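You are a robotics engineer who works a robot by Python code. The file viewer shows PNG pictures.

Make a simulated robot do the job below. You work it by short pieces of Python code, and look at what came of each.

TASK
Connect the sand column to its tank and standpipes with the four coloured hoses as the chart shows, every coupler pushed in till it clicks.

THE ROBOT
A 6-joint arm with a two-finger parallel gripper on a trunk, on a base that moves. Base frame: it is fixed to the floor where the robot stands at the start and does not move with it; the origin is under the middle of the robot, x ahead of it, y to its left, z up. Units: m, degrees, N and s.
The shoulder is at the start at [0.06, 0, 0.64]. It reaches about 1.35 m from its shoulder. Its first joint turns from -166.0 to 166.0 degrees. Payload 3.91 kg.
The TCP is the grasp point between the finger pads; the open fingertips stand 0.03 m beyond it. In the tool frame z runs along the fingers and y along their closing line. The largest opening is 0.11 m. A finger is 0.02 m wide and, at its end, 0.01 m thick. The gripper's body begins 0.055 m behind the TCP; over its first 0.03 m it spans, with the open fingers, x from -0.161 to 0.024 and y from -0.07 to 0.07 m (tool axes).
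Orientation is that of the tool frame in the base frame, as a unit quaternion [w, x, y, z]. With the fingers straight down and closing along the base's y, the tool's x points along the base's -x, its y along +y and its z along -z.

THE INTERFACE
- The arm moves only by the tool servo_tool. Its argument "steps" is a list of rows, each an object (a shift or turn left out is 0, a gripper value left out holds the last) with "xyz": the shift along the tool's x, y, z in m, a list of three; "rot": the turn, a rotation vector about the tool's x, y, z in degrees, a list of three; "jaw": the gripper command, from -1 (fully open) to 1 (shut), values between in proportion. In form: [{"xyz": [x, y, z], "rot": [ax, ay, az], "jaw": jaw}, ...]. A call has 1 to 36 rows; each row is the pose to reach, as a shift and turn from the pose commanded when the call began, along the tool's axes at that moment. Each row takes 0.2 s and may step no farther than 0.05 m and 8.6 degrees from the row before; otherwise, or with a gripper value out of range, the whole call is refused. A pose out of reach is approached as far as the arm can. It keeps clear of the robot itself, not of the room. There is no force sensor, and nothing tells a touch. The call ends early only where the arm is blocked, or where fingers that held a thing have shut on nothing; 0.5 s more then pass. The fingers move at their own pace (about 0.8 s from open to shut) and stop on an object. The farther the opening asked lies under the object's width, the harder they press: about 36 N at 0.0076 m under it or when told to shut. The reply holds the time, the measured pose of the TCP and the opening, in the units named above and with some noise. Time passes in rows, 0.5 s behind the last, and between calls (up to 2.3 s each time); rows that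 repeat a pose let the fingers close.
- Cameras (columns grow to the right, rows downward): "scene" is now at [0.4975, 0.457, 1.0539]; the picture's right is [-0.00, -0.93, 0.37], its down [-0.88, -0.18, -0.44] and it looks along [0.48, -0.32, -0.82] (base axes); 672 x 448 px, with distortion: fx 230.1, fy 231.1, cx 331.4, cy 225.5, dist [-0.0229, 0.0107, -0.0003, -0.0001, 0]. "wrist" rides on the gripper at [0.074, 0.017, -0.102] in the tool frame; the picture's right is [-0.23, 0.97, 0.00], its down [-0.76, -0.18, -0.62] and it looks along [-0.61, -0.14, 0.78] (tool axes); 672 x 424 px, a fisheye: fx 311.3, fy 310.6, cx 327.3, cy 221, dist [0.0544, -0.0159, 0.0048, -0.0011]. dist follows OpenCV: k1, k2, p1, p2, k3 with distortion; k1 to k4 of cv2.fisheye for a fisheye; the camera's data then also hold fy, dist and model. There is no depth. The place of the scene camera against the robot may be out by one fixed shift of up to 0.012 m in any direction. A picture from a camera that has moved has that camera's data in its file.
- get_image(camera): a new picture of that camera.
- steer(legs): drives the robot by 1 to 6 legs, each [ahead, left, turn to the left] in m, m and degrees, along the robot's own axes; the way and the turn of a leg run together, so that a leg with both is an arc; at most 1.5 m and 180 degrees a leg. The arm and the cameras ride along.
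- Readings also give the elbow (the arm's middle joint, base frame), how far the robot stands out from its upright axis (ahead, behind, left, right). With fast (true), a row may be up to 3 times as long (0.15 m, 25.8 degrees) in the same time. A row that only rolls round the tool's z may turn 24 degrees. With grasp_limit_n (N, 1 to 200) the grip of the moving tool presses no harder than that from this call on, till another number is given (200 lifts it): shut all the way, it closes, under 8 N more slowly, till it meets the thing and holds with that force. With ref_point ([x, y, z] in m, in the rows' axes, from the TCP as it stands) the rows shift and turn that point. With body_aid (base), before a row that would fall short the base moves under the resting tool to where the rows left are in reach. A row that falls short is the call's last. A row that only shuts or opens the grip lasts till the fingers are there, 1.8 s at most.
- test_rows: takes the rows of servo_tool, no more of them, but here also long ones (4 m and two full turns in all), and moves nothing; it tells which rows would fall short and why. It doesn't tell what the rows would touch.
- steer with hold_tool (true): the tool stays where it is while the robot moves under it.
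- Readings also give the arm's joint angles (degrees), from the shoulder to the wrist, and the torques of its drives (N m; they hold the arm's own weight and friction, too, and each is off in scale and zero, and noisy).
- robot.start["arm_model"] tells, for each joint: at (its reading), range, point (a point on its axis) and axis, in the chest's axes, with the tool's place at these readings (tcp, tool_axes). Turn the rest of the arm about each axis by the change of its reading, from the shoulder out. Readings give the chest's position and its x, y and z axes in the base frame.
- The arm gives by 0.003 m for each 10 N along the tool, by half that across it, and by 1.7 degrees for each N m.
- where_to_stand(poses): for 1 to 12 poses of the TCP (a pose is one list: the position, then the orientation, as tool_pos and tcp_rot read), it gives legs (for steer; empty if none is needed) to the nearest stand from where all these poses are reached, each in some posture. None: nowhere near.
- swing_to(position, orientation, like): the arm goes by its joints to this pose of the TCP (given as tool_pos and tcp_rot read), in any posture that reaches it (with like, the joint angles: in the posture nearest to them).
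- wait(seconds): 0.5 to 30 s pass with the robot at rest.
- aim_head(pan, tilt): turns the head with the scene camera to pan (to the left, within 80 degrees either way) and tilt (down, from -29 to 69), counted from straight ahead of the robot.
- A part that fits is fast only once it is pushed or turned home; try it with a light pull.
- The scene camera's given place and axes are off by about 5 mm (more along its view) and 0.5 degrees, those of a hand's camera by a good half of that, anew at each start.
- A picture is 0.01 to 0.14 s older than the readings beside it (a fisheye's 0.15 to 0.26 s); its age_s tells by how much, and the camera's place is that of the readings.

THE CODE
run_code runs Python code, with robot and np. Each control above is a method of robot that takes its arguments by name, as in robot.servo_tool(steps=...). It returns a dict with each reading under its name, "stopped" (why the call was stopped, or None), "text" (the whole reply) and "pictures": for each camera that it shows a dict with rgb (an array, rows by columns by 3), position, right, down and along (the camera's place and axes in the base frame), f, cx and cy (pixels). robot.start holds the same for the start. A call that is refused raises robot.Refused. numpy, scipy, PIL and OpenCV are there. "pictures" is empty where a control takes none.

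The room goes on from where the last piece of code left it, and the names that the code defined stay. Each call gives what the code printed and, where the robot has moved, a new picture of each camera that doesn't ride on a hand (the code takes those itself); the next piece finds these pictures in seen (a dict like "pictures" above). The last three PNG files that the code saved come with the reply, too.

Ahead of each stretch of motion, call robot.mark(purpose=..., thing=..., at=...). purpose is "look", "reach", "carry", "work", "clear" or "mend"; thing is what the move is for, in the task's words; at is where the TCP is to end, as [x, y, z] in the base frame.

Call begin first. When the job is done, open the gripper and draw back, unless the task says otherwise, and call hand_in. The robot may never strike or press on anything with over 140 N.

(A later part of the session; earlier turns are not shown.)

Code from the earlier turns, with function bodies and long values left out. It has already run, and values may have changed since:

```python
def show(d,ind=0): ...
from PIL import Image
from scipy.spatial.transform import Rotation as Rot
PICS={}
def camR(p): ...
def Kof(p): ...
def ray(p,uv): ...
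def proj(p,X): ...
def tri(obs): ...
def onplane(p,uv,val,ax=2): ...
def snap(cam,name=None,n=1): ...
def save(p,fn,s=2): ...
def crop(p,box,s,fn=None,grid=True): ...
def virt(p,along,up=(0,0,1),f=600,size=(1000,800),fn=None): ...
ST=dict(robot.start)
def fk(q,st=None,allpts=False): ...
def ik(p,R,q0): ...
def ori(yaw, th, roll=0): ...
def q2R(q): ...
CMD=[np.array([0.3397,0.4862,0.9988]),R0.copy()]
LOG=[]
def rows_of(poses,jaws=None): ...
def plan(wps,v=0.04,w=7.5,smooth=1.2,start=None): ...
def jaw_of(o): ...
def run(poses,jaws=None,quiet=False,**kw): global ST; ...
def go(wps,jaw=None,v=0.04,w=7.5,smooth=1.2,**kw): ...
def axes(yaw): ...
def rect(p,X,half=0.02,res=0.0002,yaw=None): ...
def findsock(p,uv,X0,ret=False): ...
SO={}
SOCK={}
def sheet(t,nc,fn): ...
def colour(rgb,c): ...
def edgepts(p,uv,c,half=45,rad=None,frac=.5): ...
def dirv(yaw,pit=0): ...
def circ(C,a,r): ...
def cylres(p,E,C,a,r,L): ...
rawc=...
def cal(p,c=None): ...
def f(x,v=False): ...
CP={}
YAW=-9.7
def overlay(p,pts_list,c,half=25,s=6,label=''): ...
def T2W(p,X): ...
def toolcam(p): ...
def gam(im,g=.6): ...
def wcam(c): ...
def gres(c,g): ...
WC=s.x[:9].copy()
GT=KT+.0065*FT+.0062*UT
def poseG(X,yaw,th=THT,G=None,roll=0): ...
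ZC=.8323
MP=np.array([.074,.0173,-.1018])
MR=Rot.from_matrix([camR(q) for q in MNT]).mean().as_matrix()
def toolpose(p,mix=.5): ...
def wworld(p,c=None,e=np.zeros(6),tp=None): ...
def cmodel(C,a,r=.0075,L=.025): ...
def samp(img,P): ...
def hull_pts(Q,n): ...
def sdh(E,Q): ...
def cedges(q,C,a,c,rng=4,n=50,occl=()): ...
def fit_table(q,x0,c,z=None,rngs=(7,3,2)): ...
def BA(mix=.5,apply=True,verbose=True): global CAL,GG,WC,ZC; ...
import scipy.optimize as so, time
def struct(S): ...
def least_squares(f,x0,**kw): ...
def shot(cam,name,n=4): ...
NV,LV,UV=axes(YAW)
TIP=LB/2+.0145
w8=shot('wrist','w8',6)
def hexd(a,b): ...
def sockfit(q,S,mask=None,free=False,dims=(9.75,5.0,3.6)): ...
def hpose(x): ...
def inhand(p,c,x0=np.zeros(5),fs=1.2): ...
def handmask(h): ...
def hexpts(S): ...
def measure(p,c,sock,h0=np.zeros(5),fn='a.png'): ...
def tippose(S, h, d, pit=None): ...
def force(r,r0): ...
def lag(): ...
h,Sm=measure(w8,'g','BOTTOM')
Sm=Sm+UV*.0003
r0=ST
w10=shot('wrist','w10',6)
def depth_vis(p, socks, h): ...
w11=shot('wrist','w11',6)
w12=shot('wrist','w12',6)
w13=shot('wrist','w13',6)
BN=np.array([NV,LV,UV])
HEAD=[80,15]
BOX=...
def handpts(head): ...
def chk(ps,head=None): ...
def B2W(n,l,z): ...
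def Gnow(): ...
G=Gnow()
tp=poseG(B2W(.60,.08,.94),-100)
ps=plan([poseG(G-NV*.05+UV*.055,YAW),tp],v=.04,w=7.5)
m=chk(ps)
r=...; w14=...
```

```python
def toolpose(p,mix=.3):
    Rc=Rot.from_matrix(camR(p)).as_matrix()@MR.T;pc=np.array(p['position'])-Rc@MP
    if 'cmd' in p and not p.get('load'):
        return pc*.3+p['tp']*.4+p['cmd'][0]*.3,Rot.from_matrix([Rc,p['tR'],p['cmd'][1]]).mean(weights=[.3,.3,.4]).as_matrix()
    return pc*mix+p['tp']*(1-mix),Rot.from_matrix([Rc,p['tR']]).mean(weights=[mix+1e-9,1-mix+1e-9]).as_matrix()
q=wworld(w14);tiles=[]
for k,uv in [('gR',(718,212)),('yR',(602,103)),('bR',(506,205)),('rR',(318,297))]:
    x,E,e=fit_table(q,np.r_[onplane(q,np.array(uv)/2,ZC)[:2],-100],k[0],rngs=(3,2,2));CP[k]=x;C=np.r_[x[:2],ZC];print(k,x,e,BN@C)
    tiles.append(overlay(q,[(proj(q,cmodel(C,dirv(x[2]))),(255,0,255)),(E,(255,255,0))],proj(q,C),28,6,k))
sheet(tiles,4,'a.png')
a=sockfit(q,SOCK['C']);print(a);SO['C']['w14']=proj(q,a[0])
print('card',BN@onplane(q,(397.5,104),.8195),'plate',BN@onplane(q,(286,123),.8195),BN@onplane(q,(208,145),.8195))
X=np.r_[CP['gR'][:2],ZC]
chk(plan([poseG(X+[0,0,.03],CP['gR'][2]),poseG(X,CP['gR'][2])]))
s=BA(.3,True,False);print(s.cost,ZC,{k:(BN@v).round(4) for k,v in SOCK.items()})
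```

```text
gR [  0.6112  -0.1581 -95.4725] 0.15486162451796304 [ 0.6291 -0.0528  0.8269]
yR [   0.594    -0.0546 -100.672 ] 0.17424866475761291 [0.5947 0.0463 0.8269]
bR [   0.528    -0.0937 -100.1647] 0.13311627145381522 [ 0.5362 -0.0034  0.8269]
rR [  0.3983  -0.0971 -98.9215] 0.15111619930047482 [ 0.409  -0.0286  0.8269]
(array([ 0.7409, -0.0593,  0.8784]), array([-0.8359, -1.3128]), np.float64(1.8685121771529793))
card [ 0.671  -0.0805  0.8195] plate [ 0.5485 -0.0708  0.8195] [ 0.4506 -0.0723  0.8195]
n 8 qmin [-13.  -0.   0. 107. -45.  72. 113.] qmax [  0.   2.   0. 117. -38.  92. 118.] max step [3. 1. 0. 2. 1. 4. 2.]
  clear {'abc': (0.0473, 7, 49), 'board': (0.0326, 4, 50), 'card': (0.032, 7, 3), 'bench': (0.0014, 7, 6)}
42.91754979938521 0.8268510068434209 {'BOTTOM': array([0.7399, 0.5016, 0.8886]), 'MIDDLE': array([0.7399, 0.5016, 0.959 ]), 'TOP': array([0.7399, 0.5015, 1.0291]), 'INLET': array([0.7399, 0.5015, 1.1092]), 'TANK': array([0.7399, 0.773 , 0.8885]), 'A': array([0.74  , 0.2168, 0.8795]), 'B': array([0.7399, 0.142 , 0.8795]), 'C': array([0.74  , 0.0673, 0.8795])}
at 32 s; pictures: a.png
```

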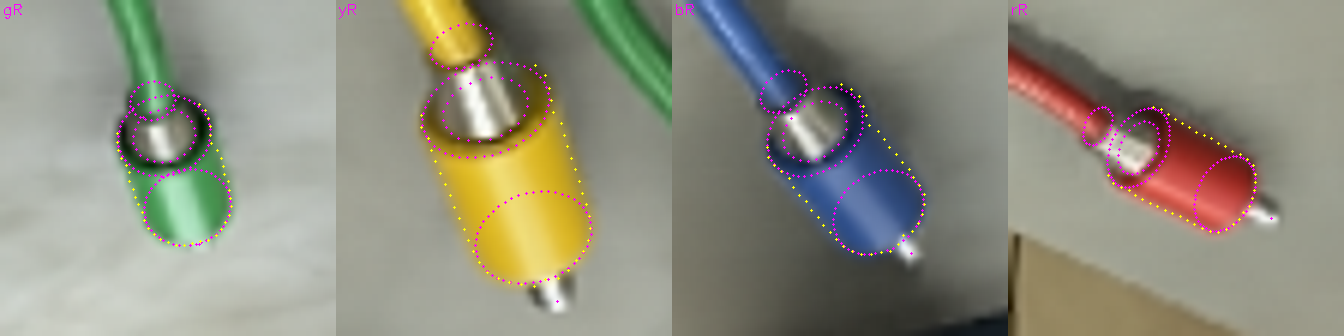

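```python
CNT=[14]
def wshot(n=6):
    CNT[0]+=1;return shot('wrist','w%d'%CNT[0],n)
def hover(k,pre=(),hh=.04,op=.028):
    X=np.r_[CP[k][:2],ZC];ps=plan(list(pre)+[poseG(X+[0,0,hh],CP[k][2])]);assert chk(ps)>0.003
    r=run(ps,[jaw_of(op)]*len(ps));p=wshot();q=wworld(p);x,E,e=fit_table(q,CP[k],k[0]);print(k,'was',CP[k],'now',x,e,len(E))
    C=np.r_[x[:2],ZC];im=overlay(q,[(proj(q,cmodel(C,dirv(x[2]))),(255,0,255)),(E,(255,255,0))],proj(q,C),60,6,k);Image.fromarray(im).save('h.png')
    ok=e<.3 and len(E)>25 and np.linalg.norm(x[:2]-CP[k][:2])<.007;CP[k]=x
    return ok,p
def grip(k,p):
    off=(toolpose(p)[0]-CMD[0])*1.2;print('off',off*1e3)
    X=np.r_[CP[k][:2],ZC]-off*[1,1,.5];ps=plan([poseG(X,CP[k][2])],v=.018,smooth=.8)
    r=run(ps+[ps[-1]],[None]*len(ps)+[1]);p=wshot();h,E,e=inhand(p,k[0]);print('in hand',h,e)
    qt=wcam(WC);qt['rgb']=p['rgb'];sheet([overlay(qt,[(proj(qt,cmodel(*hpose(h))),(255,0,255)),(E,(255,255,0))],(322,178),40,8),crop(qt,(282,138,362,218),8)],2,'g.png')
    return h,p
robot.mark(purpose='reach',thing='green hose, other coupler',at=poseG(np.r_[CP['gR'][:2],ZC],CP['gR'][2])[0].tolist())
ok,p=hover('gR')
if ok: h,p=grip('gR',p)
```

```text
n 7 qmin [-13.  -0.   0. 107. -44.  75. 111.] qmax [  0.   0.   0. 115. -38.  92. 118.] max step [3. 0. 0. 2. 1. 4. 2.]
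  clear {'board': (0.0321, 4, 50), 'card': (0.0459, 6, 3), 'bench': (0.0414, 6, 6)}
t 34.2 pos [0.6135, -0.1385, 0.8895] err mm [ 0.5  0.5 -0.1] deg [ 0.27 -0.19 -0.19] open 0.0285 stop None 
   q [0.3, 0.1, 0.0, 114.7, -43.4, 75.0, 110.9] tau [-1.13, -23.11, 1.4, -18.89, -0.93, 0.26, -0.57]
gR was [  0.6112  -0.1581 -95.4725] now [  0.61    -0.1605 -95.0188] 0.3985830311528389 38
at 34 s; pictures: scene, h.png
```

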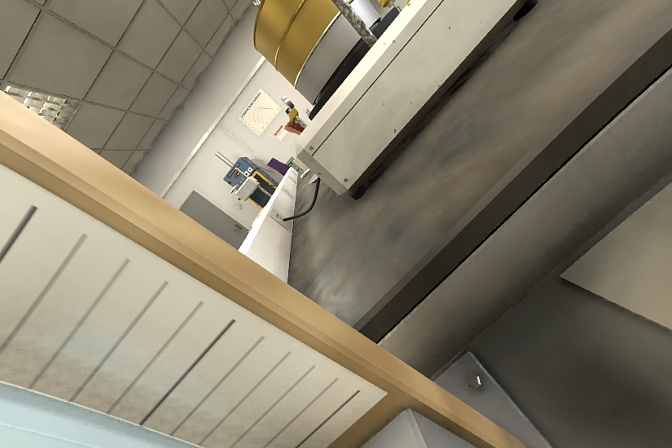

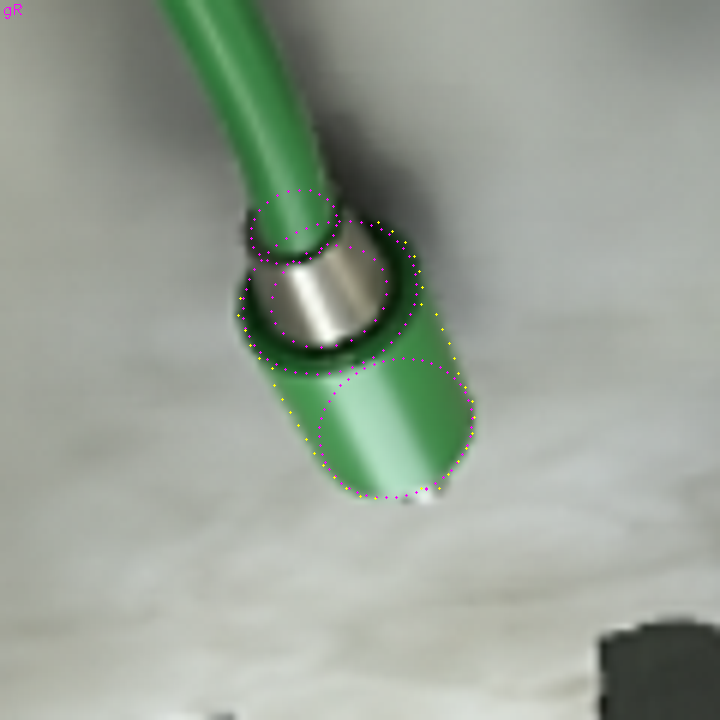

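```python
CP['gR']=np.array([.6102,-.1596,-95.1])
h,p=grip('gR',p)
```

```text
off [0.6678 0.1552 0.0264]
t 35.8 pos [0.6116, -0.1412, 0.8492] err mm [ 0.4 -0.5 -0.4] deg [0.28 0.04 0.04] open 0.0145 stop None 
   q [0.5, 1.3, 0.0, 117.9, -44.5, 71.4, 113.6] tau [-1.54, -23.24, 1.92, -18.46, -0.8, 0.44, -0.65]
in hand [-1.2551  0.0929  1.4225 -0.2293  2.8068] 0.371487506241035
at 36 s; pictures: scene, g.png
```

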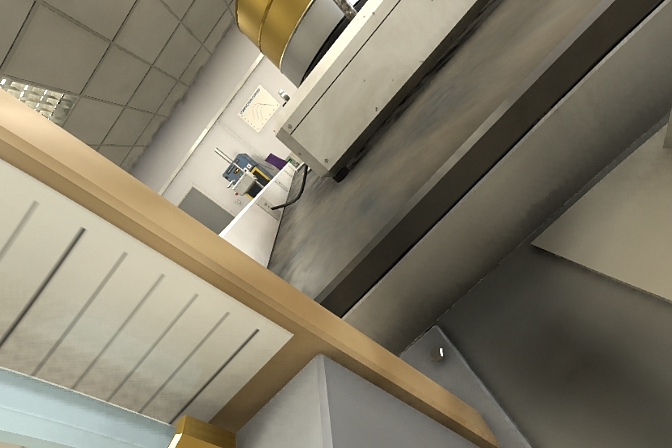

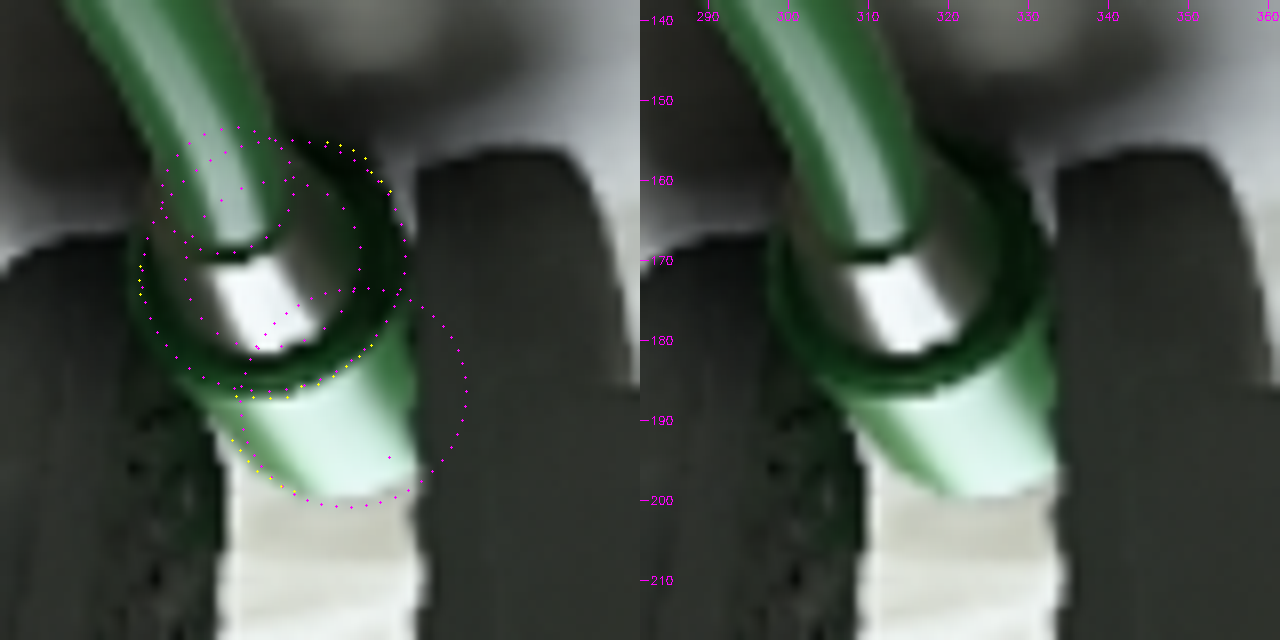

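```python
def prepose(sock,d=.035,uv=(324,209)):
    S=SOCK[sock];qt=wcam(WC)
    def f(x):
        p,R=poseG(S-NV*(TIP+d)+(x[0]*LV+x[1]*UV)*1e-3,YAW);return proj(qt,R.T@(S-p))-uv
    x=so.least_squares(f,[1,1.]).x;print('pre offset',x.round(1))
    return poseG(S-NV*(TIP+d)+(x[0]*LV+x[1]*UV)*1e-3,YAW)
def carry(c,sock,name,via,v=.03,w=7):
    tp=prepose(sock);ps=plan(list(via)+[tp],v=v,w=w);assert chk(ps)>0.001
    robot.mark(purpose='carry',thing='%s hose coupler to %s'%(name,sock),at=tp[0].tolist())
    r=run(ps);p=wshot();save(p,'w.png');h,Sm=measure(p,c,sock);return h,Sm,p
h,Sm,pp=carry('g','C','green',[poseG(Gnow()+[0,.005,.04],-93)])
```

```text
pre offset [10.3 -2.4]
n 16 qmin [ -3. -10.   0. 116. -48.  25.  18.] qmax [  1.   1.   0. 124. -13.  72. 114.] max step [ 1.  1.  0.  1.  8.  5. 13.]
  clear {'board': (0.0323, 5, 51), 'card': (0.0341, 0, 3), 'bench': (0.0079, 0, 6)}
t 39.5 pos [0.6622, -0.0343, 0.9003] err mm [-0.3  0.2  0.4] deg [-0.04 -0.1  -0.14] open 0.0145 stop None 
   q [1.4, -9.9, 0.0, 123.5, -13.4, 25.0, 18.4] tau [-0.91, -13.17, 1.67, -19.5, -0.01, -0.98, -0.6]
in hand f,l,u,yaw,pitch [-1.   -0.09  1.02 -0.6   1.28] 0.27 | socket offset l,u [ 0.54 -0.72] 6.0
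at 39 s; pictures: scene, w.png, a.png
```

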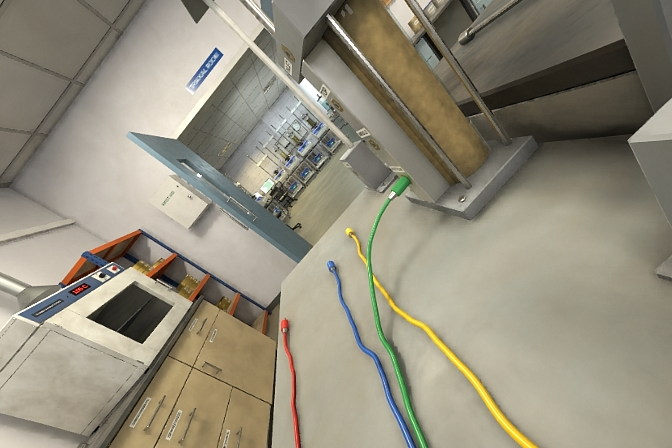

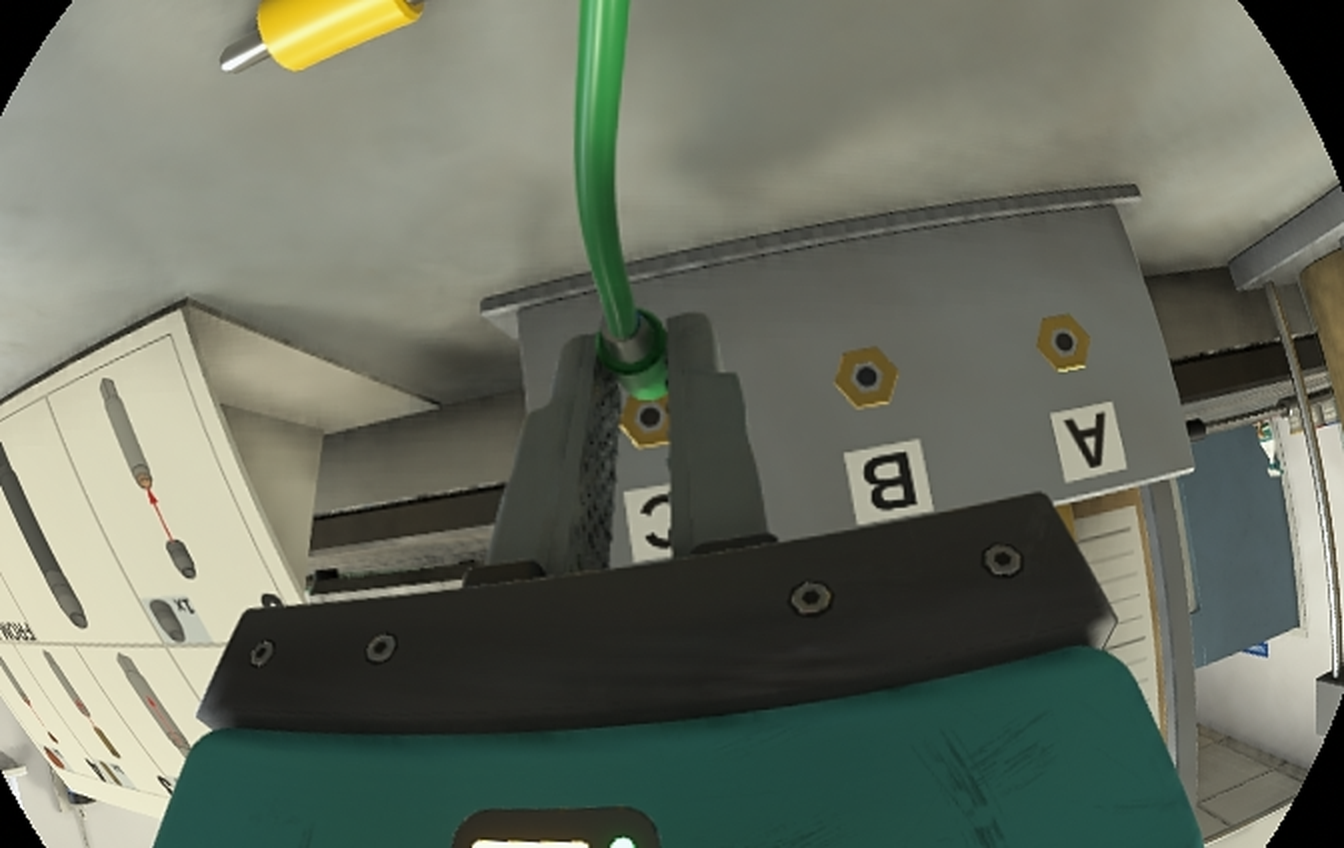

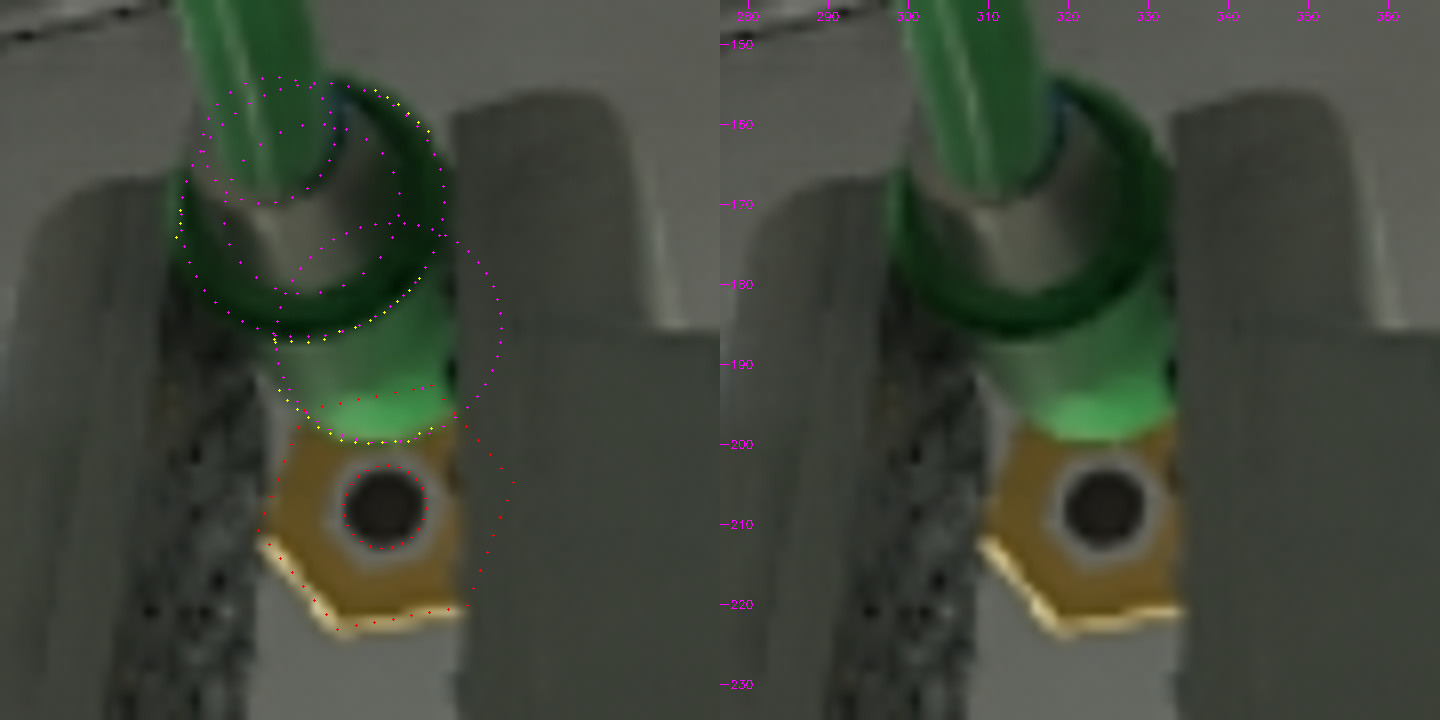

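```python
def insert(name,sock,h,Sm,press=.0215,pull=.0117):
    h=np.array(h,float);h[3]*=.4;r0=ST;base=lag()[0]
    robot.mark(purpose='work',thing='%s hose coupler into %s'%(name,sock),at=tippose(Sm,h,.0145)[0].tolist())
    a=plan([tippose(Sm,h,-.009)],v=.012,smooth=.5)
    ps=a+[tippose(Sm,h,d) for d in (-.005,-.002,.001,.004,.008)]
    r=run(ps,quiet=True);F=force(r,r0);print('entry',lag(),F);p1=wshot(4)
    if F[0]>10 or lag()[0]<-5 or r['stopped']:
        sheet([crop(p1,(287,145,357,235),8)],1,'a.png');print('NOT ENTERED');return False
    r=run([tippose(Sm-UV*u,h,d) for d,u in ((.012,0),(.016,.0003),(.0195,.0009),(press,.0014))],quiet=True);print('press',lag(),force(r,r0));p2=wshot(4);t2=np.array(r['tool_pos'])
    if r['stopped']: return False
    F=force(r,r0)[0];dp=float(np.clip(press-(F+10)*.00030,.0095,.0135))
    r=run([tippose(Sm-UV*u,h,d) for d,u in ((.016,.0004),(dp,0))],quiet=True);print('pull',dp,lag(),force(r,r0),'moved',((np.array(r['tool_pos'])-t2)@NV*1e3).round(1));p3=wshot(4)
    for p in(p1,p2,p3):p['load']=True
    sheet([crop(p,(287,145,357,235),7) for p in (p1,p2,p3)],3,'a.png');return True
def addobs(p,socks,name):
    q=wworld(p)
    for k in socks:
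        a=sockfit(q,SOCK[k]);print(k,a[1].round(2),round(a[2],1));SO[k][name]=proj(q,a[0])
nm='w%d'%CNT[0];addobs(pp,['A','B'],nm);SO['C'][nm]=proj(wworld(pp,tp=pp['cmd']),Sm)
s=BA(.3,True,False);print(s.cost,ZC,{k:(BN@v).round(4) for k,v in SOCK.items()})
h,Sm=measure(pp,'g','C')
insert('green','C',h,Sm+UV*.0002)
```

```text
A [ 0.95 -0.24] 2.8
B [ 0.19 -0.18] 3.1
43.693655247106705 0.8268470645622076 {'BOTTOM': array([0.7397, 0.5015, 0.8886]), 'MIDDLE': array([0.7397, 0.5015, 0.959 ]), 'TOP': array([0.7397, 0.5015, 1.0291]), 'INLET': array([0.7397, 0.5015, 1.1091]), 'TANK': array([0.7397, 0.7728, 0.8885]), 'A': array([0.7397, 0.217 , 0.8795]), 'B': array([0.7397, 0.1419, 0.8795]), 'C': array([0.7397, 0.0673, 0.8795])}
in hand f,l,u,yaw,pitch [-0.91 -0.1   0.98 -0.59  1.27] 0.25 | socket offset l,u [ 0.62 -0.71] 6.1
entry [-3.  -0.7  1.4] [-2.4  1.   2.1]
press [-5.8 -2.6  2.9] [7.5 1.9 1.5]
pull 0.0135 [ 1.9 -2.5  1.1] [-14.9   2.7   4.3] moved -0.3
at 44 s; pictures: scene, a.png
```

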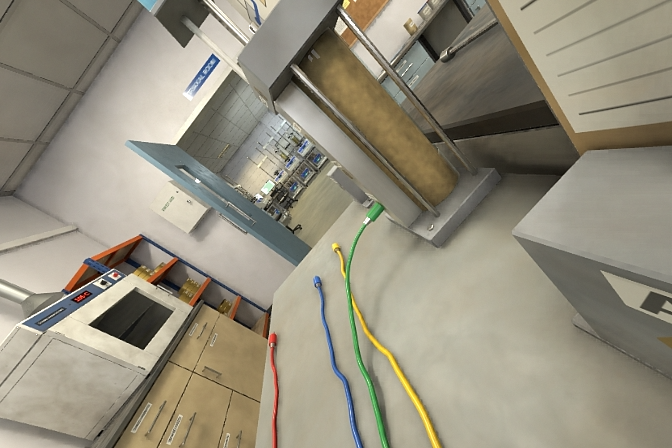

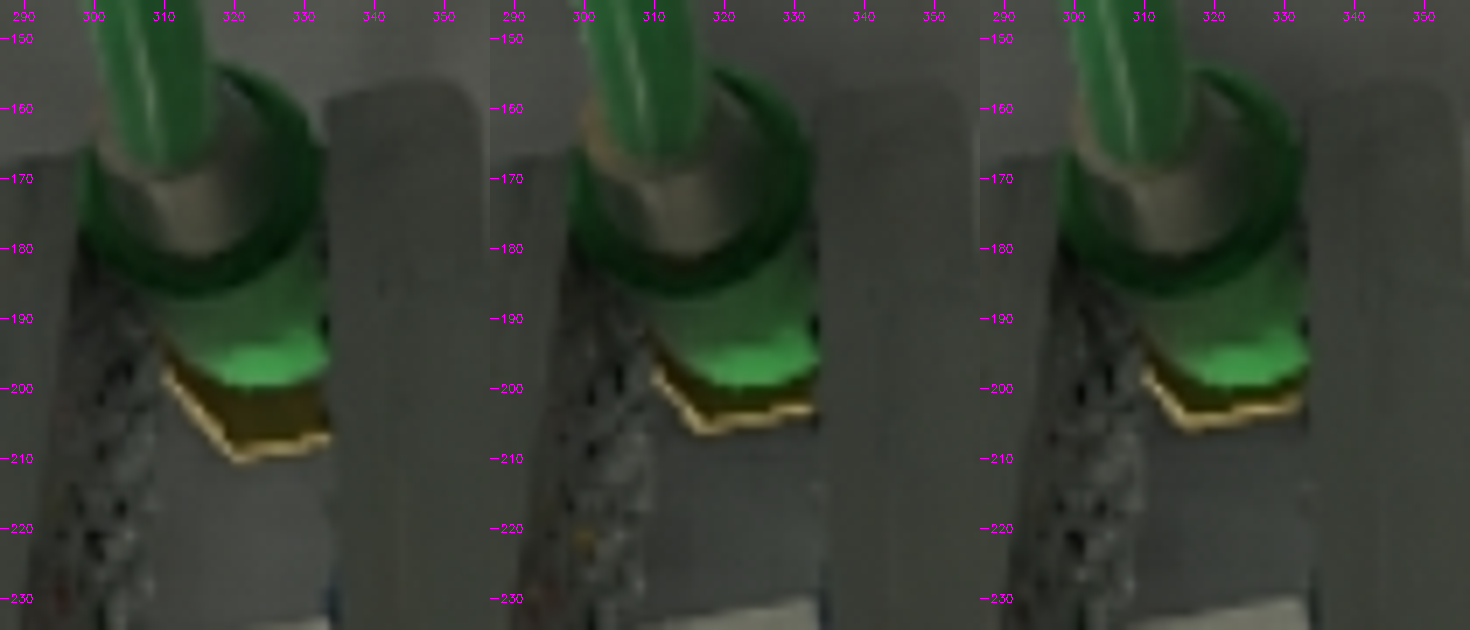

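```python
def depth_vis(p,socks,h):
    q=wworld(p,tp=(p['tp'],p['tR']));uv={k:proj(q,sockfit(q,SOCK[k])[0]) for k in socks}
    def f(e): 
        qq=wworld(p,e=e,tp=(p['tp'],p['tR']));return np.r_[np.ravel([proj(qq,SOCK[k])-uv[k] for k in socks])/.15,e/[1,1,1,.15,.15,.15]]
    e=so.least_squares(f,np.zeros(6)+.01).x;C,a=hpose(h)
    return e.round(2),((p['tp']+e[:3]*1e-3+p['tR']@(C+a*TIP)-SOCK['BOTTOM'])@NV*1e3).round(1)
for i in range(CNT[0]-3,CNT[0]+1): print(i,depth_vis(PICS['w%d'%i],['A','B'],h))
for i,L in enumerate(LOG): print(i,L['time'],L['joint angles'],L['joint torques'])
def gfeat(L):
    q=np.array(L['joint angles'],float)
    def hs(q):
        p,R,pts=fk(q,L,True);return np.array([pts[3][2],pts[5][2],p[2],R[2,0],R[2,1],pts[4][2]])
    F=[]
    for i in (0,1,3,4,5):
        qq=q.copy();qq[i]+=.1;F.append((hs(qq)-hs(q))/np.radians(.1))
    return np.c_[np.array(F),np.eye(5)]
FREE=[0,1,2,3,4,11,12,13,14]
def gfit():
    global GP
    w=np.array([.4,.4,.4,.1,.1]);A=np.vstack([gfeat(LOG[i])/w[:,None] for i in FREE]);b=np.concatenate([np.array(LOG[i]['joint torques'])[[0,1,3,4,5]]/w for i in FREE])
    GP=np.linalg.lstsq(np.vstack([A,np.eye(11)*.01]),np.r_[b,np.zeros(11)],rcond=None)[0];print('grav rms',np.std(A@GP-b))
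gfit()
def force(r,r0=None):
    p,R,pts=fk(r['joint angles'],r,True);J=[]
    for i in (0,1,3,4,5):
        qq=np.array(r['joint angles'],float);qq[i]+=.1;p2,R2=fk(qq,r);J.append((p2+R2@GT-p-R@GT)/np.radians(.1))
    dt=np.array(r['joint torques'])[[0,1,3,4,5]]-gfeat(r)@GP;w=1/np.array([1,1,1,.3,.3])
    return (np.linalg.lstsq(np.array(J)*w[:,None],dt*w,rcond=None)[0]@BN.T).round(1)
for i,L in enumerate(LOG): print(i,force(L))
```

```text
17 (array([ 0.49, -0.63,  0.16,  0.01, -0.01, -0.06]), np.float64(-35.4))
18 (array([-0.21,  0.41, -0.82, -0.04,  0.02,  0.02]), np.float64(4.8))
19 (array([-0.45,  2.32, -0.64,  0.02,  0.01,  0.04]), np.float64(14.8))
20 (array([ 1.02,  1.94, -0.56, -0.02,  0.  , -0.07]), np.float64(16.2))
0 8.2 [-61.3, -10.3, 0.0, 99.6, -48.3, 76.4, 77.3] [-0.42, -12.28, 1.39, -19.63, -1.09, -0.32, -0.81]
1 15.2 [-16.9, 5.6, 0.0, 106.7, 46.5, 55.9, -86.6] [-0.71, -28.91, 1.79, -19.41, 1.12, 0.06, -0.64]
2 16.5 [-17.8, 7.4, 0.0, 108.7, 48.3, 52.8, -89.2] [-2.0, -30.86, 1.29, -19.25, 1.07, 0.0, -0.55]
3 18.0 [-17.8, 8.1, 0.0, 109.8, 49.4, 51.6, -90.9] [-2.21, -30.74, 1.22, -17.69, 0.9, 0.2, -0.72]
4 21.9 [-36.3, 10.3, 0.0, 100.1, -42.0, 45.8, 69.7] [-1.69, -34.89, 1.29, -20.39, -0.63, -0.33, -0.63]
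5 23.9 [-34.7, 11.8, 0.0, 98.2, -41.7, 45.0, 68.0] [1.22, -34.59, 1.26, -20.43, -0.93, -0.49, -0.62]
6 25.1 [-34.1, 12.5, 0.0, 97.2, -40.9, 44.9, 66.9] [3.81, -34.11, 1.7, -21.27, -1.83, -0.83, -0.47]
7 25.8 [-34.1, 12.8, 0.0, 96.8, -40.6, 45.4, 66.8] [7.2, -30.58, 1.18, -23.93, -2.8, -2.17, -0.64]
8 26.7 [-34.3, 12.5, 0.0, 97.3, -41.7, 44.9, 67.7] [-2.51, -37.02, 1.04, -18.95, -0.11, 0.24, -0.61]
9 27.1 [-34.4, 12.4, 0.0, 97.5, -42.2, 44.7, 68.1] [-6.27, -39.14, 1.81, -17.27, 0.82, 0.24, -0.65]
10 27.8 [-34.5, 12.2, 0.0, 97.6, -41.6, 44.9, 67.8] [-0.59, -36.32, 1.03, -20.14, -0.61, -0.33, -0.63]
11 32.4 [-12.9, 0.1, 0.0, 106.8, -37.9, 91.8, 118.1] [-1.25, -22.94, 0.96, -19.52, -0.91, 0.56, -0.5]
12 34.2 [0.3, 0.1, 0.0, 114.7, -43.4, 75.0, 110.9] [-1.13, -23.11, 1.4, -18.89, -0.93, 0.26, -0.57]
13 35.8 [0.5, 1.3, 0.0, 117.9, -44.5, 71.4, 113.6] [-1.54, -23.24, 1.92, -18.46, -0.8, 0.44, -0.65]
14 39.5 [1.4, -9.9, 0.0, 123.5, -13.4, 25.0, 18.4] [-0.91, -13.17, 1.67, -19.5, -0.01, -0.98, -0.6]
15 41.6 [3.5, -5.7, 0.0, 119.2, -8.2, 25.8, 12.0] [-1.67, -15.2, 1.39, -19.9, 0.1, -0.96, -0.57]
16 42.6 [3.6, -4.5, 0.0, 117.9, -8.3, 26.3, 12.1] [-2.14, -12.74, 1.51, -22.25, -0.09, -2.7, -0.6]
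17 43.5 [3.5, -4.9, 0.0, 118.4, -9.1, 25.4, 12.9] [-3.36, -20.14, 1.24, -15.88, 0.46, 0.66, -0.62]
grav rms 0.9132969058289903
0 [ 1.  -0.2 -0.4]
1 [ 0.3 -0.2 -0.1]
2 [0.2 0.9 0.3]
3 [-0.7  0.6 -0.9]
4 [-0.3  0.   0.3]
5 [ 4.4 -0.6 -1.3]
6 [10.2 -0.8 -1.4]
7 [21.5  2.3 -2.7]
8 [-3.8 -1.2 -0.9]
9 [-11.1  -0.2  -0.2]
10 [ 0.8 -0.5 -0.5]
11 [-0.  -0.   0.1]
12 [ 0.2 -0.   0.4]
13 [-0.1  0.5  0.4]
14 [-0.1 -0.6 -0.2]
15 [ 2.5  0.5 -2.4]
16 [13.3  1.8 -4.1]
17 [-9.6  2.2 -1. ]
at 44 s; pictures: none, as the robot has not moved
```

```python
hh=h.copy();hh[3]*=.4
r=run([tippose(Sm-UV*u-LV*.0006,hh,d) for d,u in ((.018,.0003),(.022,.001),(.0245,.0015))],quiet=True);print(lag(),force(r));p=wshot(4);p['load']=True
print(depth_vis(p,['A','B'],h))
sheet([crop(PICS['w%d'%i],(287,145,357,235),7) for i in (19,20,21)],3,'a.png')
```

```text
[-8.7 -2.1  3.4] [21.2  1.2 -3.5]
(array([ 1.02,  2.04, -0.48,  0.04, -0.01, -0.09]), np.float64(16.2))
at 44 s; pictures: scene, a.png
```

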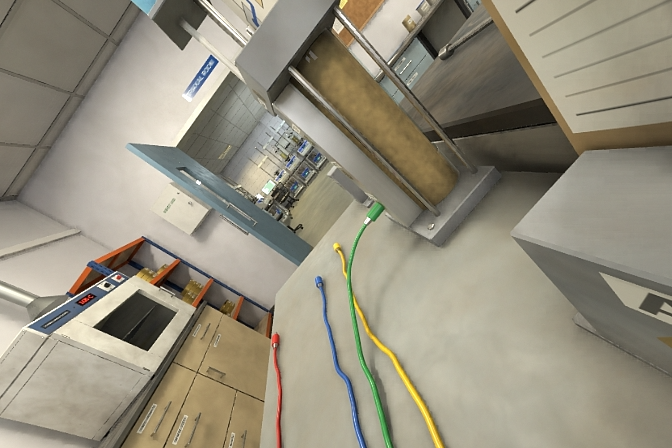

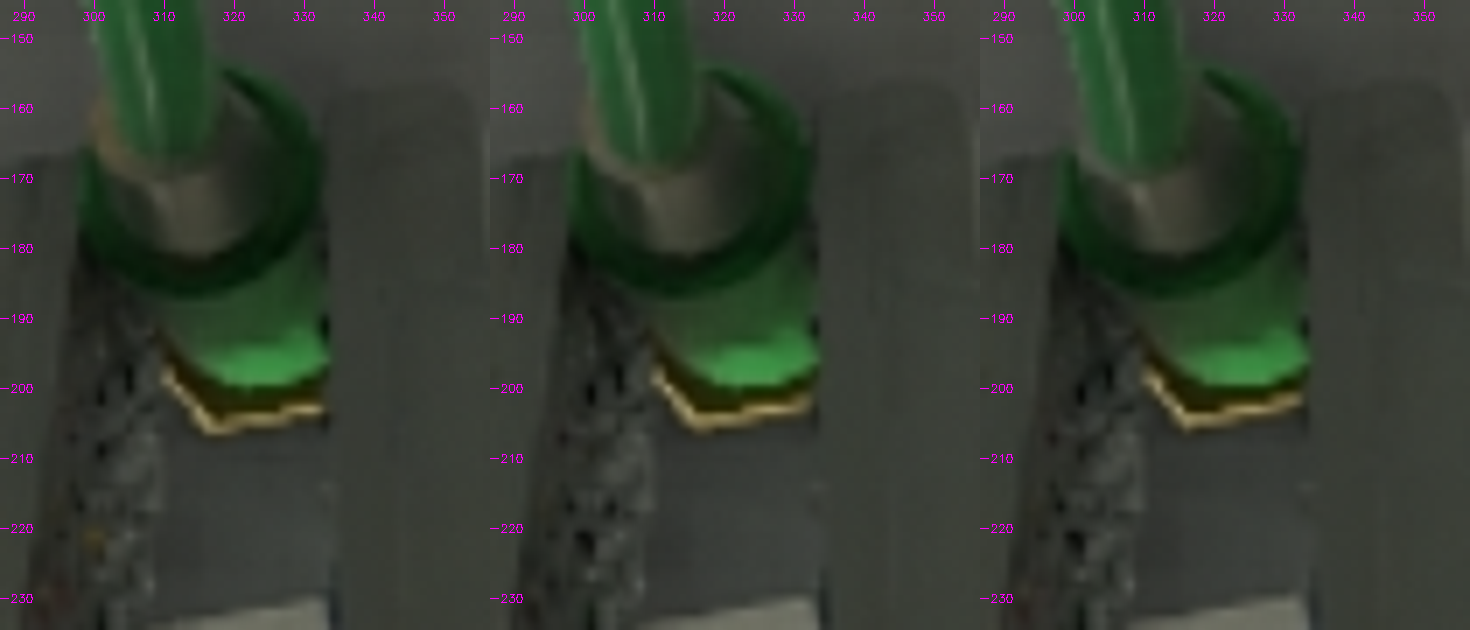

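```python
def release(name,sock,neutral=None):
    G=Gnow();w=poseG(G-NV*.05+UV*.055,YAW)
    robot.mark(purpose='clear',thing='%s hose coupler in %s'%(name,sock),at=w[0].tolist())
    if neutral is not None: run([neutral,neutral],[None,jaw_of(.028)],quiet=True)
    else: run([tuple(CMD)],[jaw_of(.028)],quiet=True)
    return w
def hover(k,pre=(),hh=.04,op=.028):
    X=np.r_[CP[k][:2],ZC];ps=plan(list(pre)+[poseG(X+[0,0,hh],CP[k][2])]);assert chk(ps)>0.003
    r=run(ps,[jaw_of(op)]*len(ps));FREE.append(len(LOG)-1);p=wshot();q=wworld(p);x,E,e=fit_table(q,CP[k],k[0]);print(k,'was',CP[k],'now',x,e,len(E))
    C=np.r_[x[:2],ZC];im=overlay(q,[(proj(q,cmodel(C,dirv(x[2]))),(255,0,255)),(E,(255,255,0))],proj(q,C),53,4,k);Image.fromarray(np.hstack([im,p['rgb']])).save('h.png')
    ok=e<.45 and len(E)>25 and np.linalg.norm(x[:2]-CP[k][:2])<.007 and not r['stopped'];CP[k]=x
    return ok,p
for n in('s0','s4'):
    qq=cal(PICS[n]);x,E,e=fit_table(qq,np.r_[onplane(qq,np.array(rawc['yL'][n])/2,ZC)[:2],80],'y',rngs=(3,2,2));print(n,x,e)
CP['yL']=x
sx=shot('scene','s21');print('yL now',onplane(cal(sx),(338,246),ZC))
w=release('green','C',tippose(Sm-LV*.0006,hh,.0165))
robot.mark(purpose='reach',thing='yellow hose coupler',at=poseG(np.r_[CP['yL'][:2],ZC],CP['yL'][2])[0].tolist())
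ok,p=hover('yL',[w,poseG(B2W(.625,.62,.935),70)])
```

```text
s0 [ 0.726   0.5676 78.5231] 0.10893490134269967
s4 [ 0.7255  0.5678 80.2511] 0.2144114041626608
yL now [0.7286 0.5712 0.8268]
n 20 qmin [-33. -10.   0.  92.  -9.  26. -71.] qmax [  4.  19.   0. 118.  42.  47.  13.] max step [3. 3. 0. 3. 4. 3. 6.]
  clear {'abc': (0.0049, 0, 0), 'board': (0.0204, 0, 43), 'bench': (0.0413, 19, 6)}
t 50.4 pos [0.7233, 0.5512, 0.8897] err mm [1.  2.3 0.1] deg [-0.17 -0.08 -0.19] open 0.0285 stop None 
   q [-33.1, 18.0, 0.0, 92.0, 42.1, 46.7, -70.3] tau [-0.71, -41.19, 1.51, -20.15, 0.87, -0.17, -0.6]
yL was [ 0.7255  0.5678 80.2511] now [ 0.7269  0.5706 79.4096] 0.5156579911769086 39
at 50 s; pictures: scene, h.png
```

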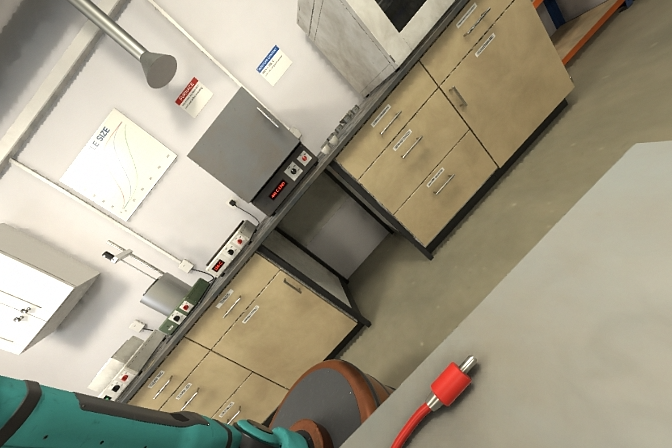

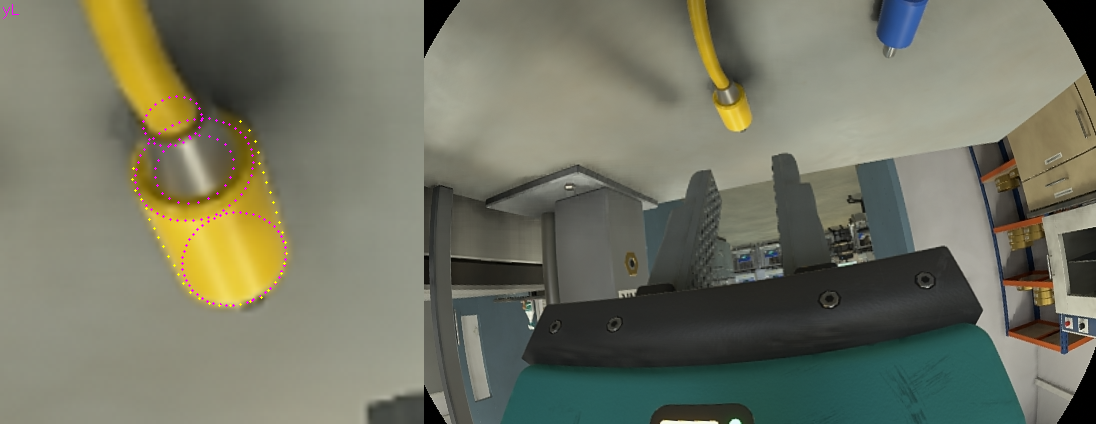

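```python
CP['yL']=np.array([.7266,.5695,79.4])
h,p=grip('yL',p)
if abs(ST['opening']-.0144)<.001 and abs(h[2])<2.5:
    G=Gnow();h,Sm,pp=carry('y','MIDDLE','yellow',[poseG(G+UV*.05-LV*.015,76)]);FREE.append(len(LOG)-1);gfit()
```

```text
off [0.4932 1.8124 0.1867]
t 52.4 pos [0.7224, 0.5497, 0.8478] err mm [-0.2  0.8 -1.7] deg [-0.16  0.1   0.2 ] open 0.0144 stop None 
   q [-33.1, 19.0, 0.0, 94.9, 44.4, 43.6, -73.4] tau [-1.17, -42.79, 1.68, -19.74, 0.87, -0.26, -0.63]
in hand [-2.4251  0.0027  1.352  -0.0268  0.4481] 0.1999067385931994
pre offset [10.3 -2.3]
n 17 qmin [-38.   8.   0.  94. -39.  30. -73.] qmax [-33.  19.   0.  99.  44.  52.  65.] max step [ 1.  2.  0.  1. 10.  4. 14.]
  clear {'bench': (0.0074, 0, 6)}
t 56.2 pos [0.7352, 0.3922, 0.9813] err mm [-0.2 -1.4  1.9] deg [ 0.2  -0.12  0.19] open 0.0144 stop None 
   q [-37.7, 8.5, 0.0, 95.0, -38.7, 51.7, 65.2] tau [-1.52, -32.64, 2.0, -20.26, -0.57, -0.38, -0.62]
in hand f,l,u,yaw,pitch [-0.84 -0.09  1.24  0.71  0.63] 0.23 | socket offset l,u [-1.82  0.44] 3.8
grav rms 0.9366727634903681
at 56 s; pictures: scene, g.png, w.png, a.png
```

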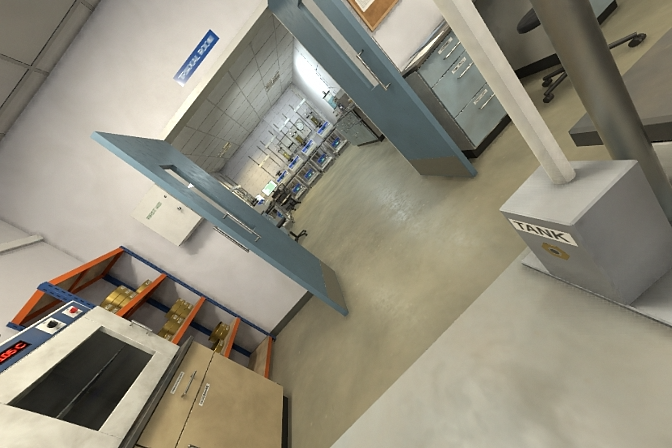

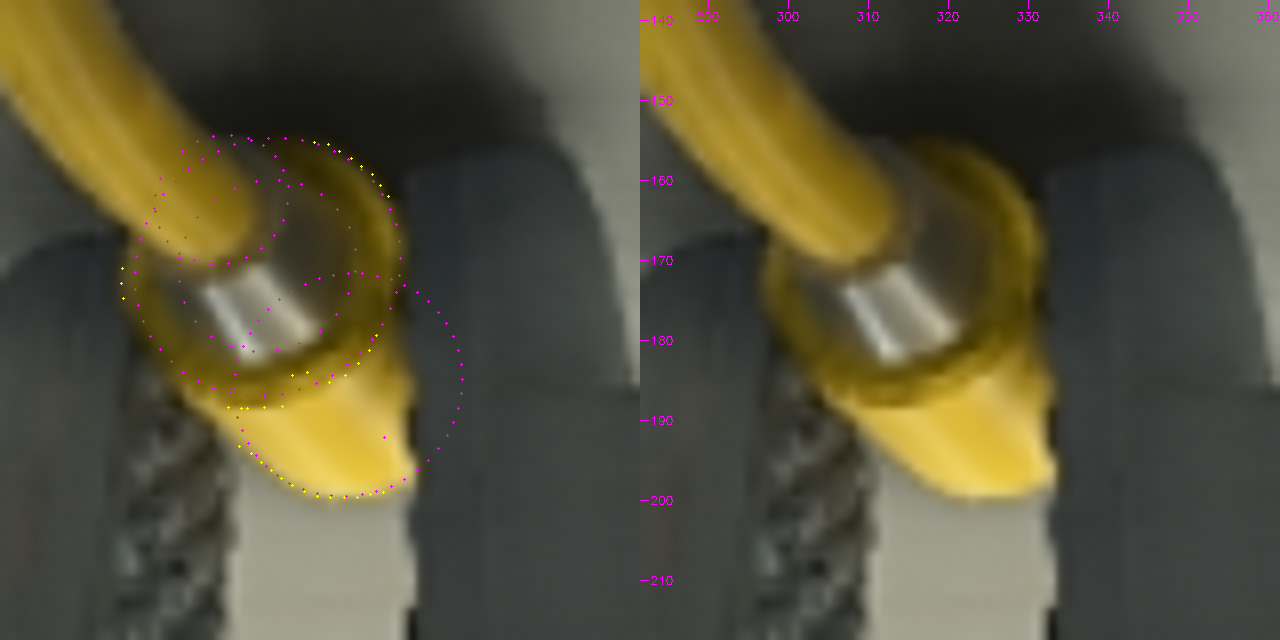

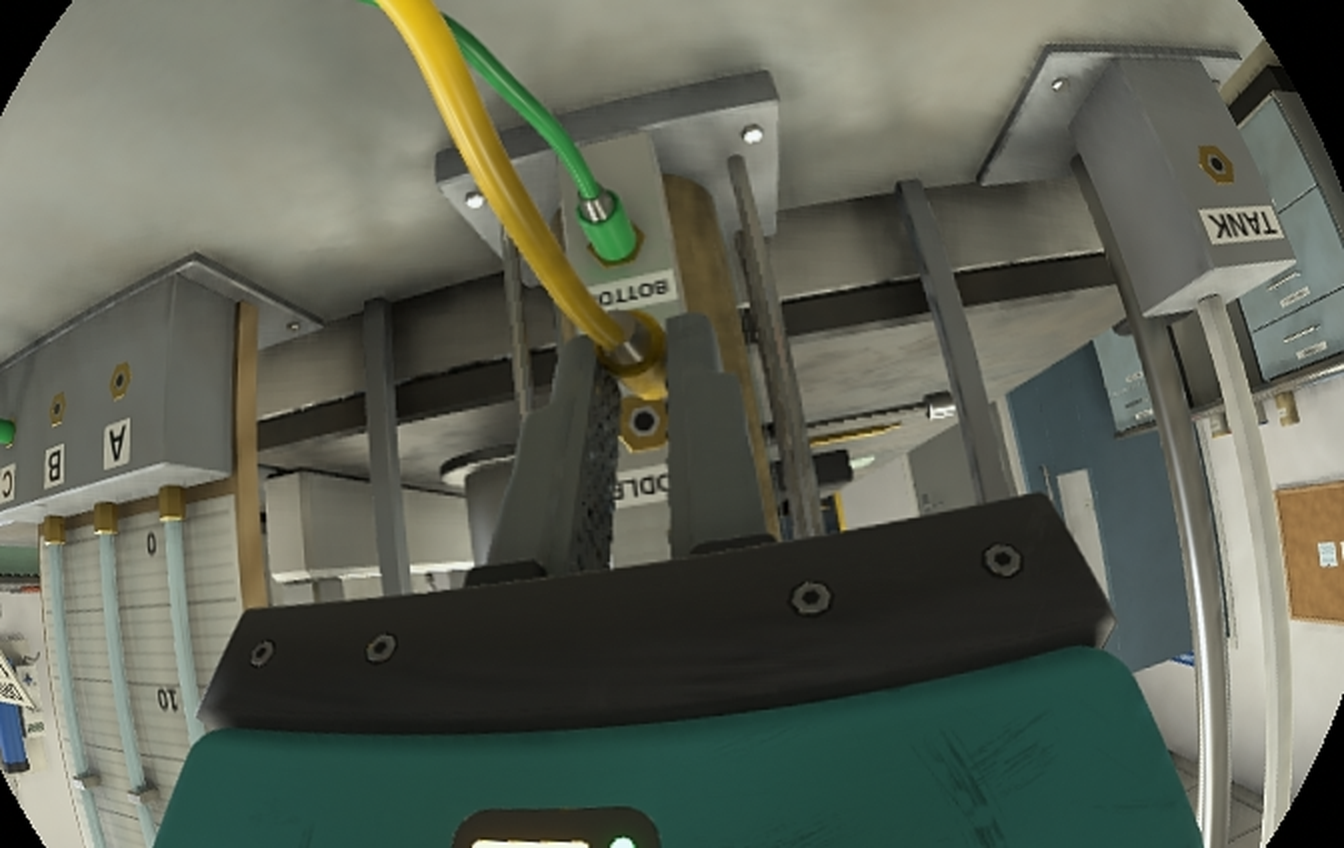

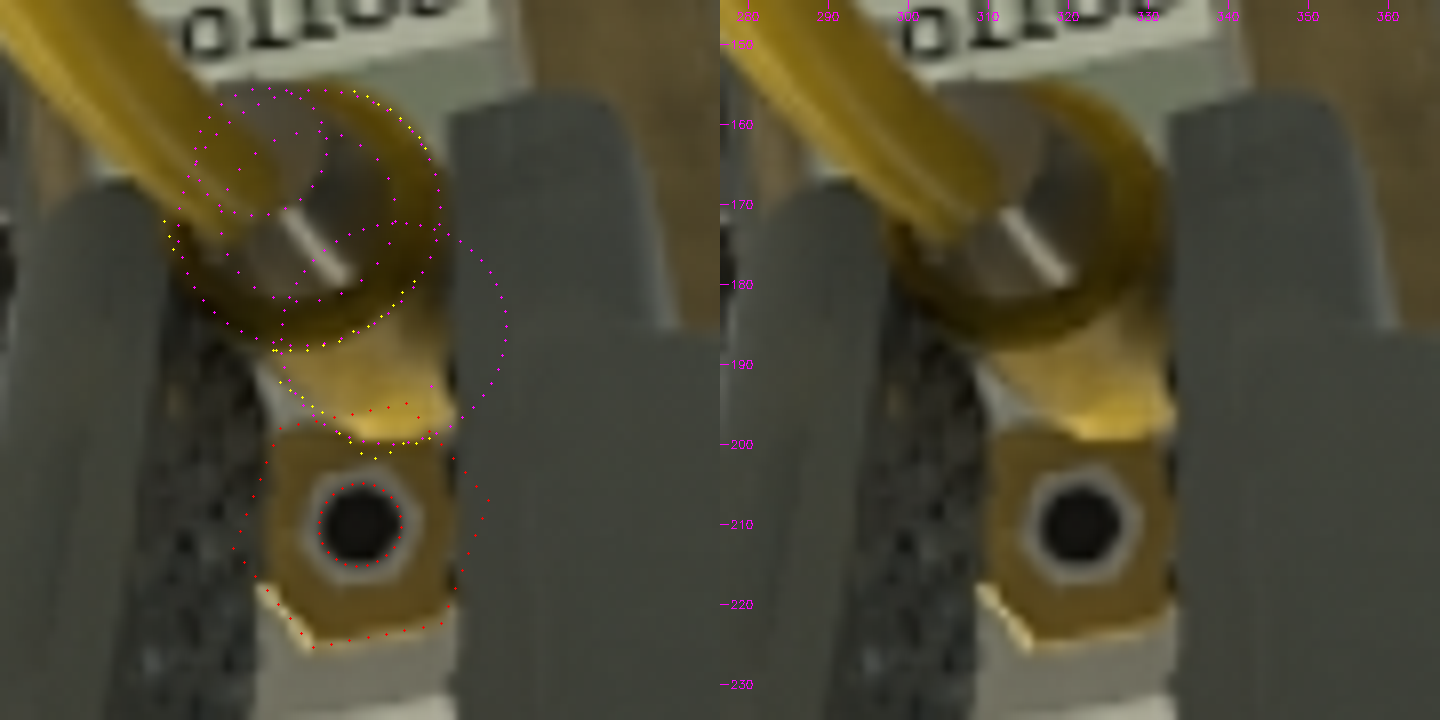

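```python
print(ST['robot x, y, heading'],ST['chest position'],ST['chest axes'])
def handerr(p,socks,extra={}):
    q=wworld(p,tp=p['cmd']);uv={k:proj(q,sockfit(q,SOCK[k])[0]) for k in socks}
    for k,X in extra.items(): uv[k]=proj(q,X)
    def f(e): 
        qq=wworld(p,e=e,tp=p['cmd']);return np.r_[np.ravel([proj(qq,SOCK[k])-uv[k] for k in uv])/.25,e/[1.5,1.5,1.5,.2,.2,.2]]
    s=so.least_squares(f,np.zeros(6)+.01);return (BN@s.x[:3]).round(2),s.x[3:].round(2),round(s.cost,1)
print(handerr(pp,['TANK','A','B'],{'MIDDLE':Sm}));print(handerr(w8,['TANK','A','B']))
h=np.array([-1.6,-.1,1.25,0,.3]);Sm0=Sm.copy()
robot.mark(purpose='work',thing='yellow hose coupler into MIDDLE',at=tippose(Sm,h,.0145)[0].tolist())
r=go([tippose(Sm,h,-.007)],v=.012,smooth=.5);p=wshot();FREE.append(len(LOG)-1)
def remeasure(p,sock,h,fn='b.png'):
    q=wworld(p,tp=p['cmd']);S2,x,e2=sockfit(q,SOCK[sock],handmask(h));print('socket offset l,u',x.round(2),e2)
    qt=wcam(WC);qt['rgb']=p['rgb'];sheet([overlay(qt,[(proj(qt,cmodel(*hpose(h))),(255,0,255)),(proj(q,hexpts(S2)),(255,0,0))],(322,190),45,8),crop(qt,(277,145,367,235),8)],2,fn);return S2
S2=remeasure(p,'MIDDLE',h);print(handerr(p,['TANK','A','B']))
```

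```text
[-0.0032, 0.0018, -0.1] [0.0615, 0.0007, 0.6388] [[1.0, 0.0, -0.0032], [0.0, 1.0, -0.0017], [0.0032, 0.0017, 1.0]]
(array([-1.51,  0.87, -0.06]), array([ 0.09, -0.03,  0.84]), np.float64(10.2))
(array([-1.72,  0.25,  0.33]), array([ 0.04,  0.  , -0.  ]), np.float64(0.7))
t 57.5 pos [0.761, 0.3754, 0.9827] err mm [-1.7 -1.3  1.6] deg [0.3  0.08 0.24] open 0.0144 stop None 
   q [-35.0, 9.6, 0.0, 93.3, -36.7, 50.9, 61.7] tau [-1.46, -34.13, 1.38, -20.08, -0.6, -0.3, -0.61]
socket offset l,u [ 0.95 -0.7 ] 5.473285556710572
(array([-2.01,  0.21,  1.18]), array([0.11, 0.02, 0.02]), np.float64(1.6))
at 57 s; pictures: scene, b.png
```

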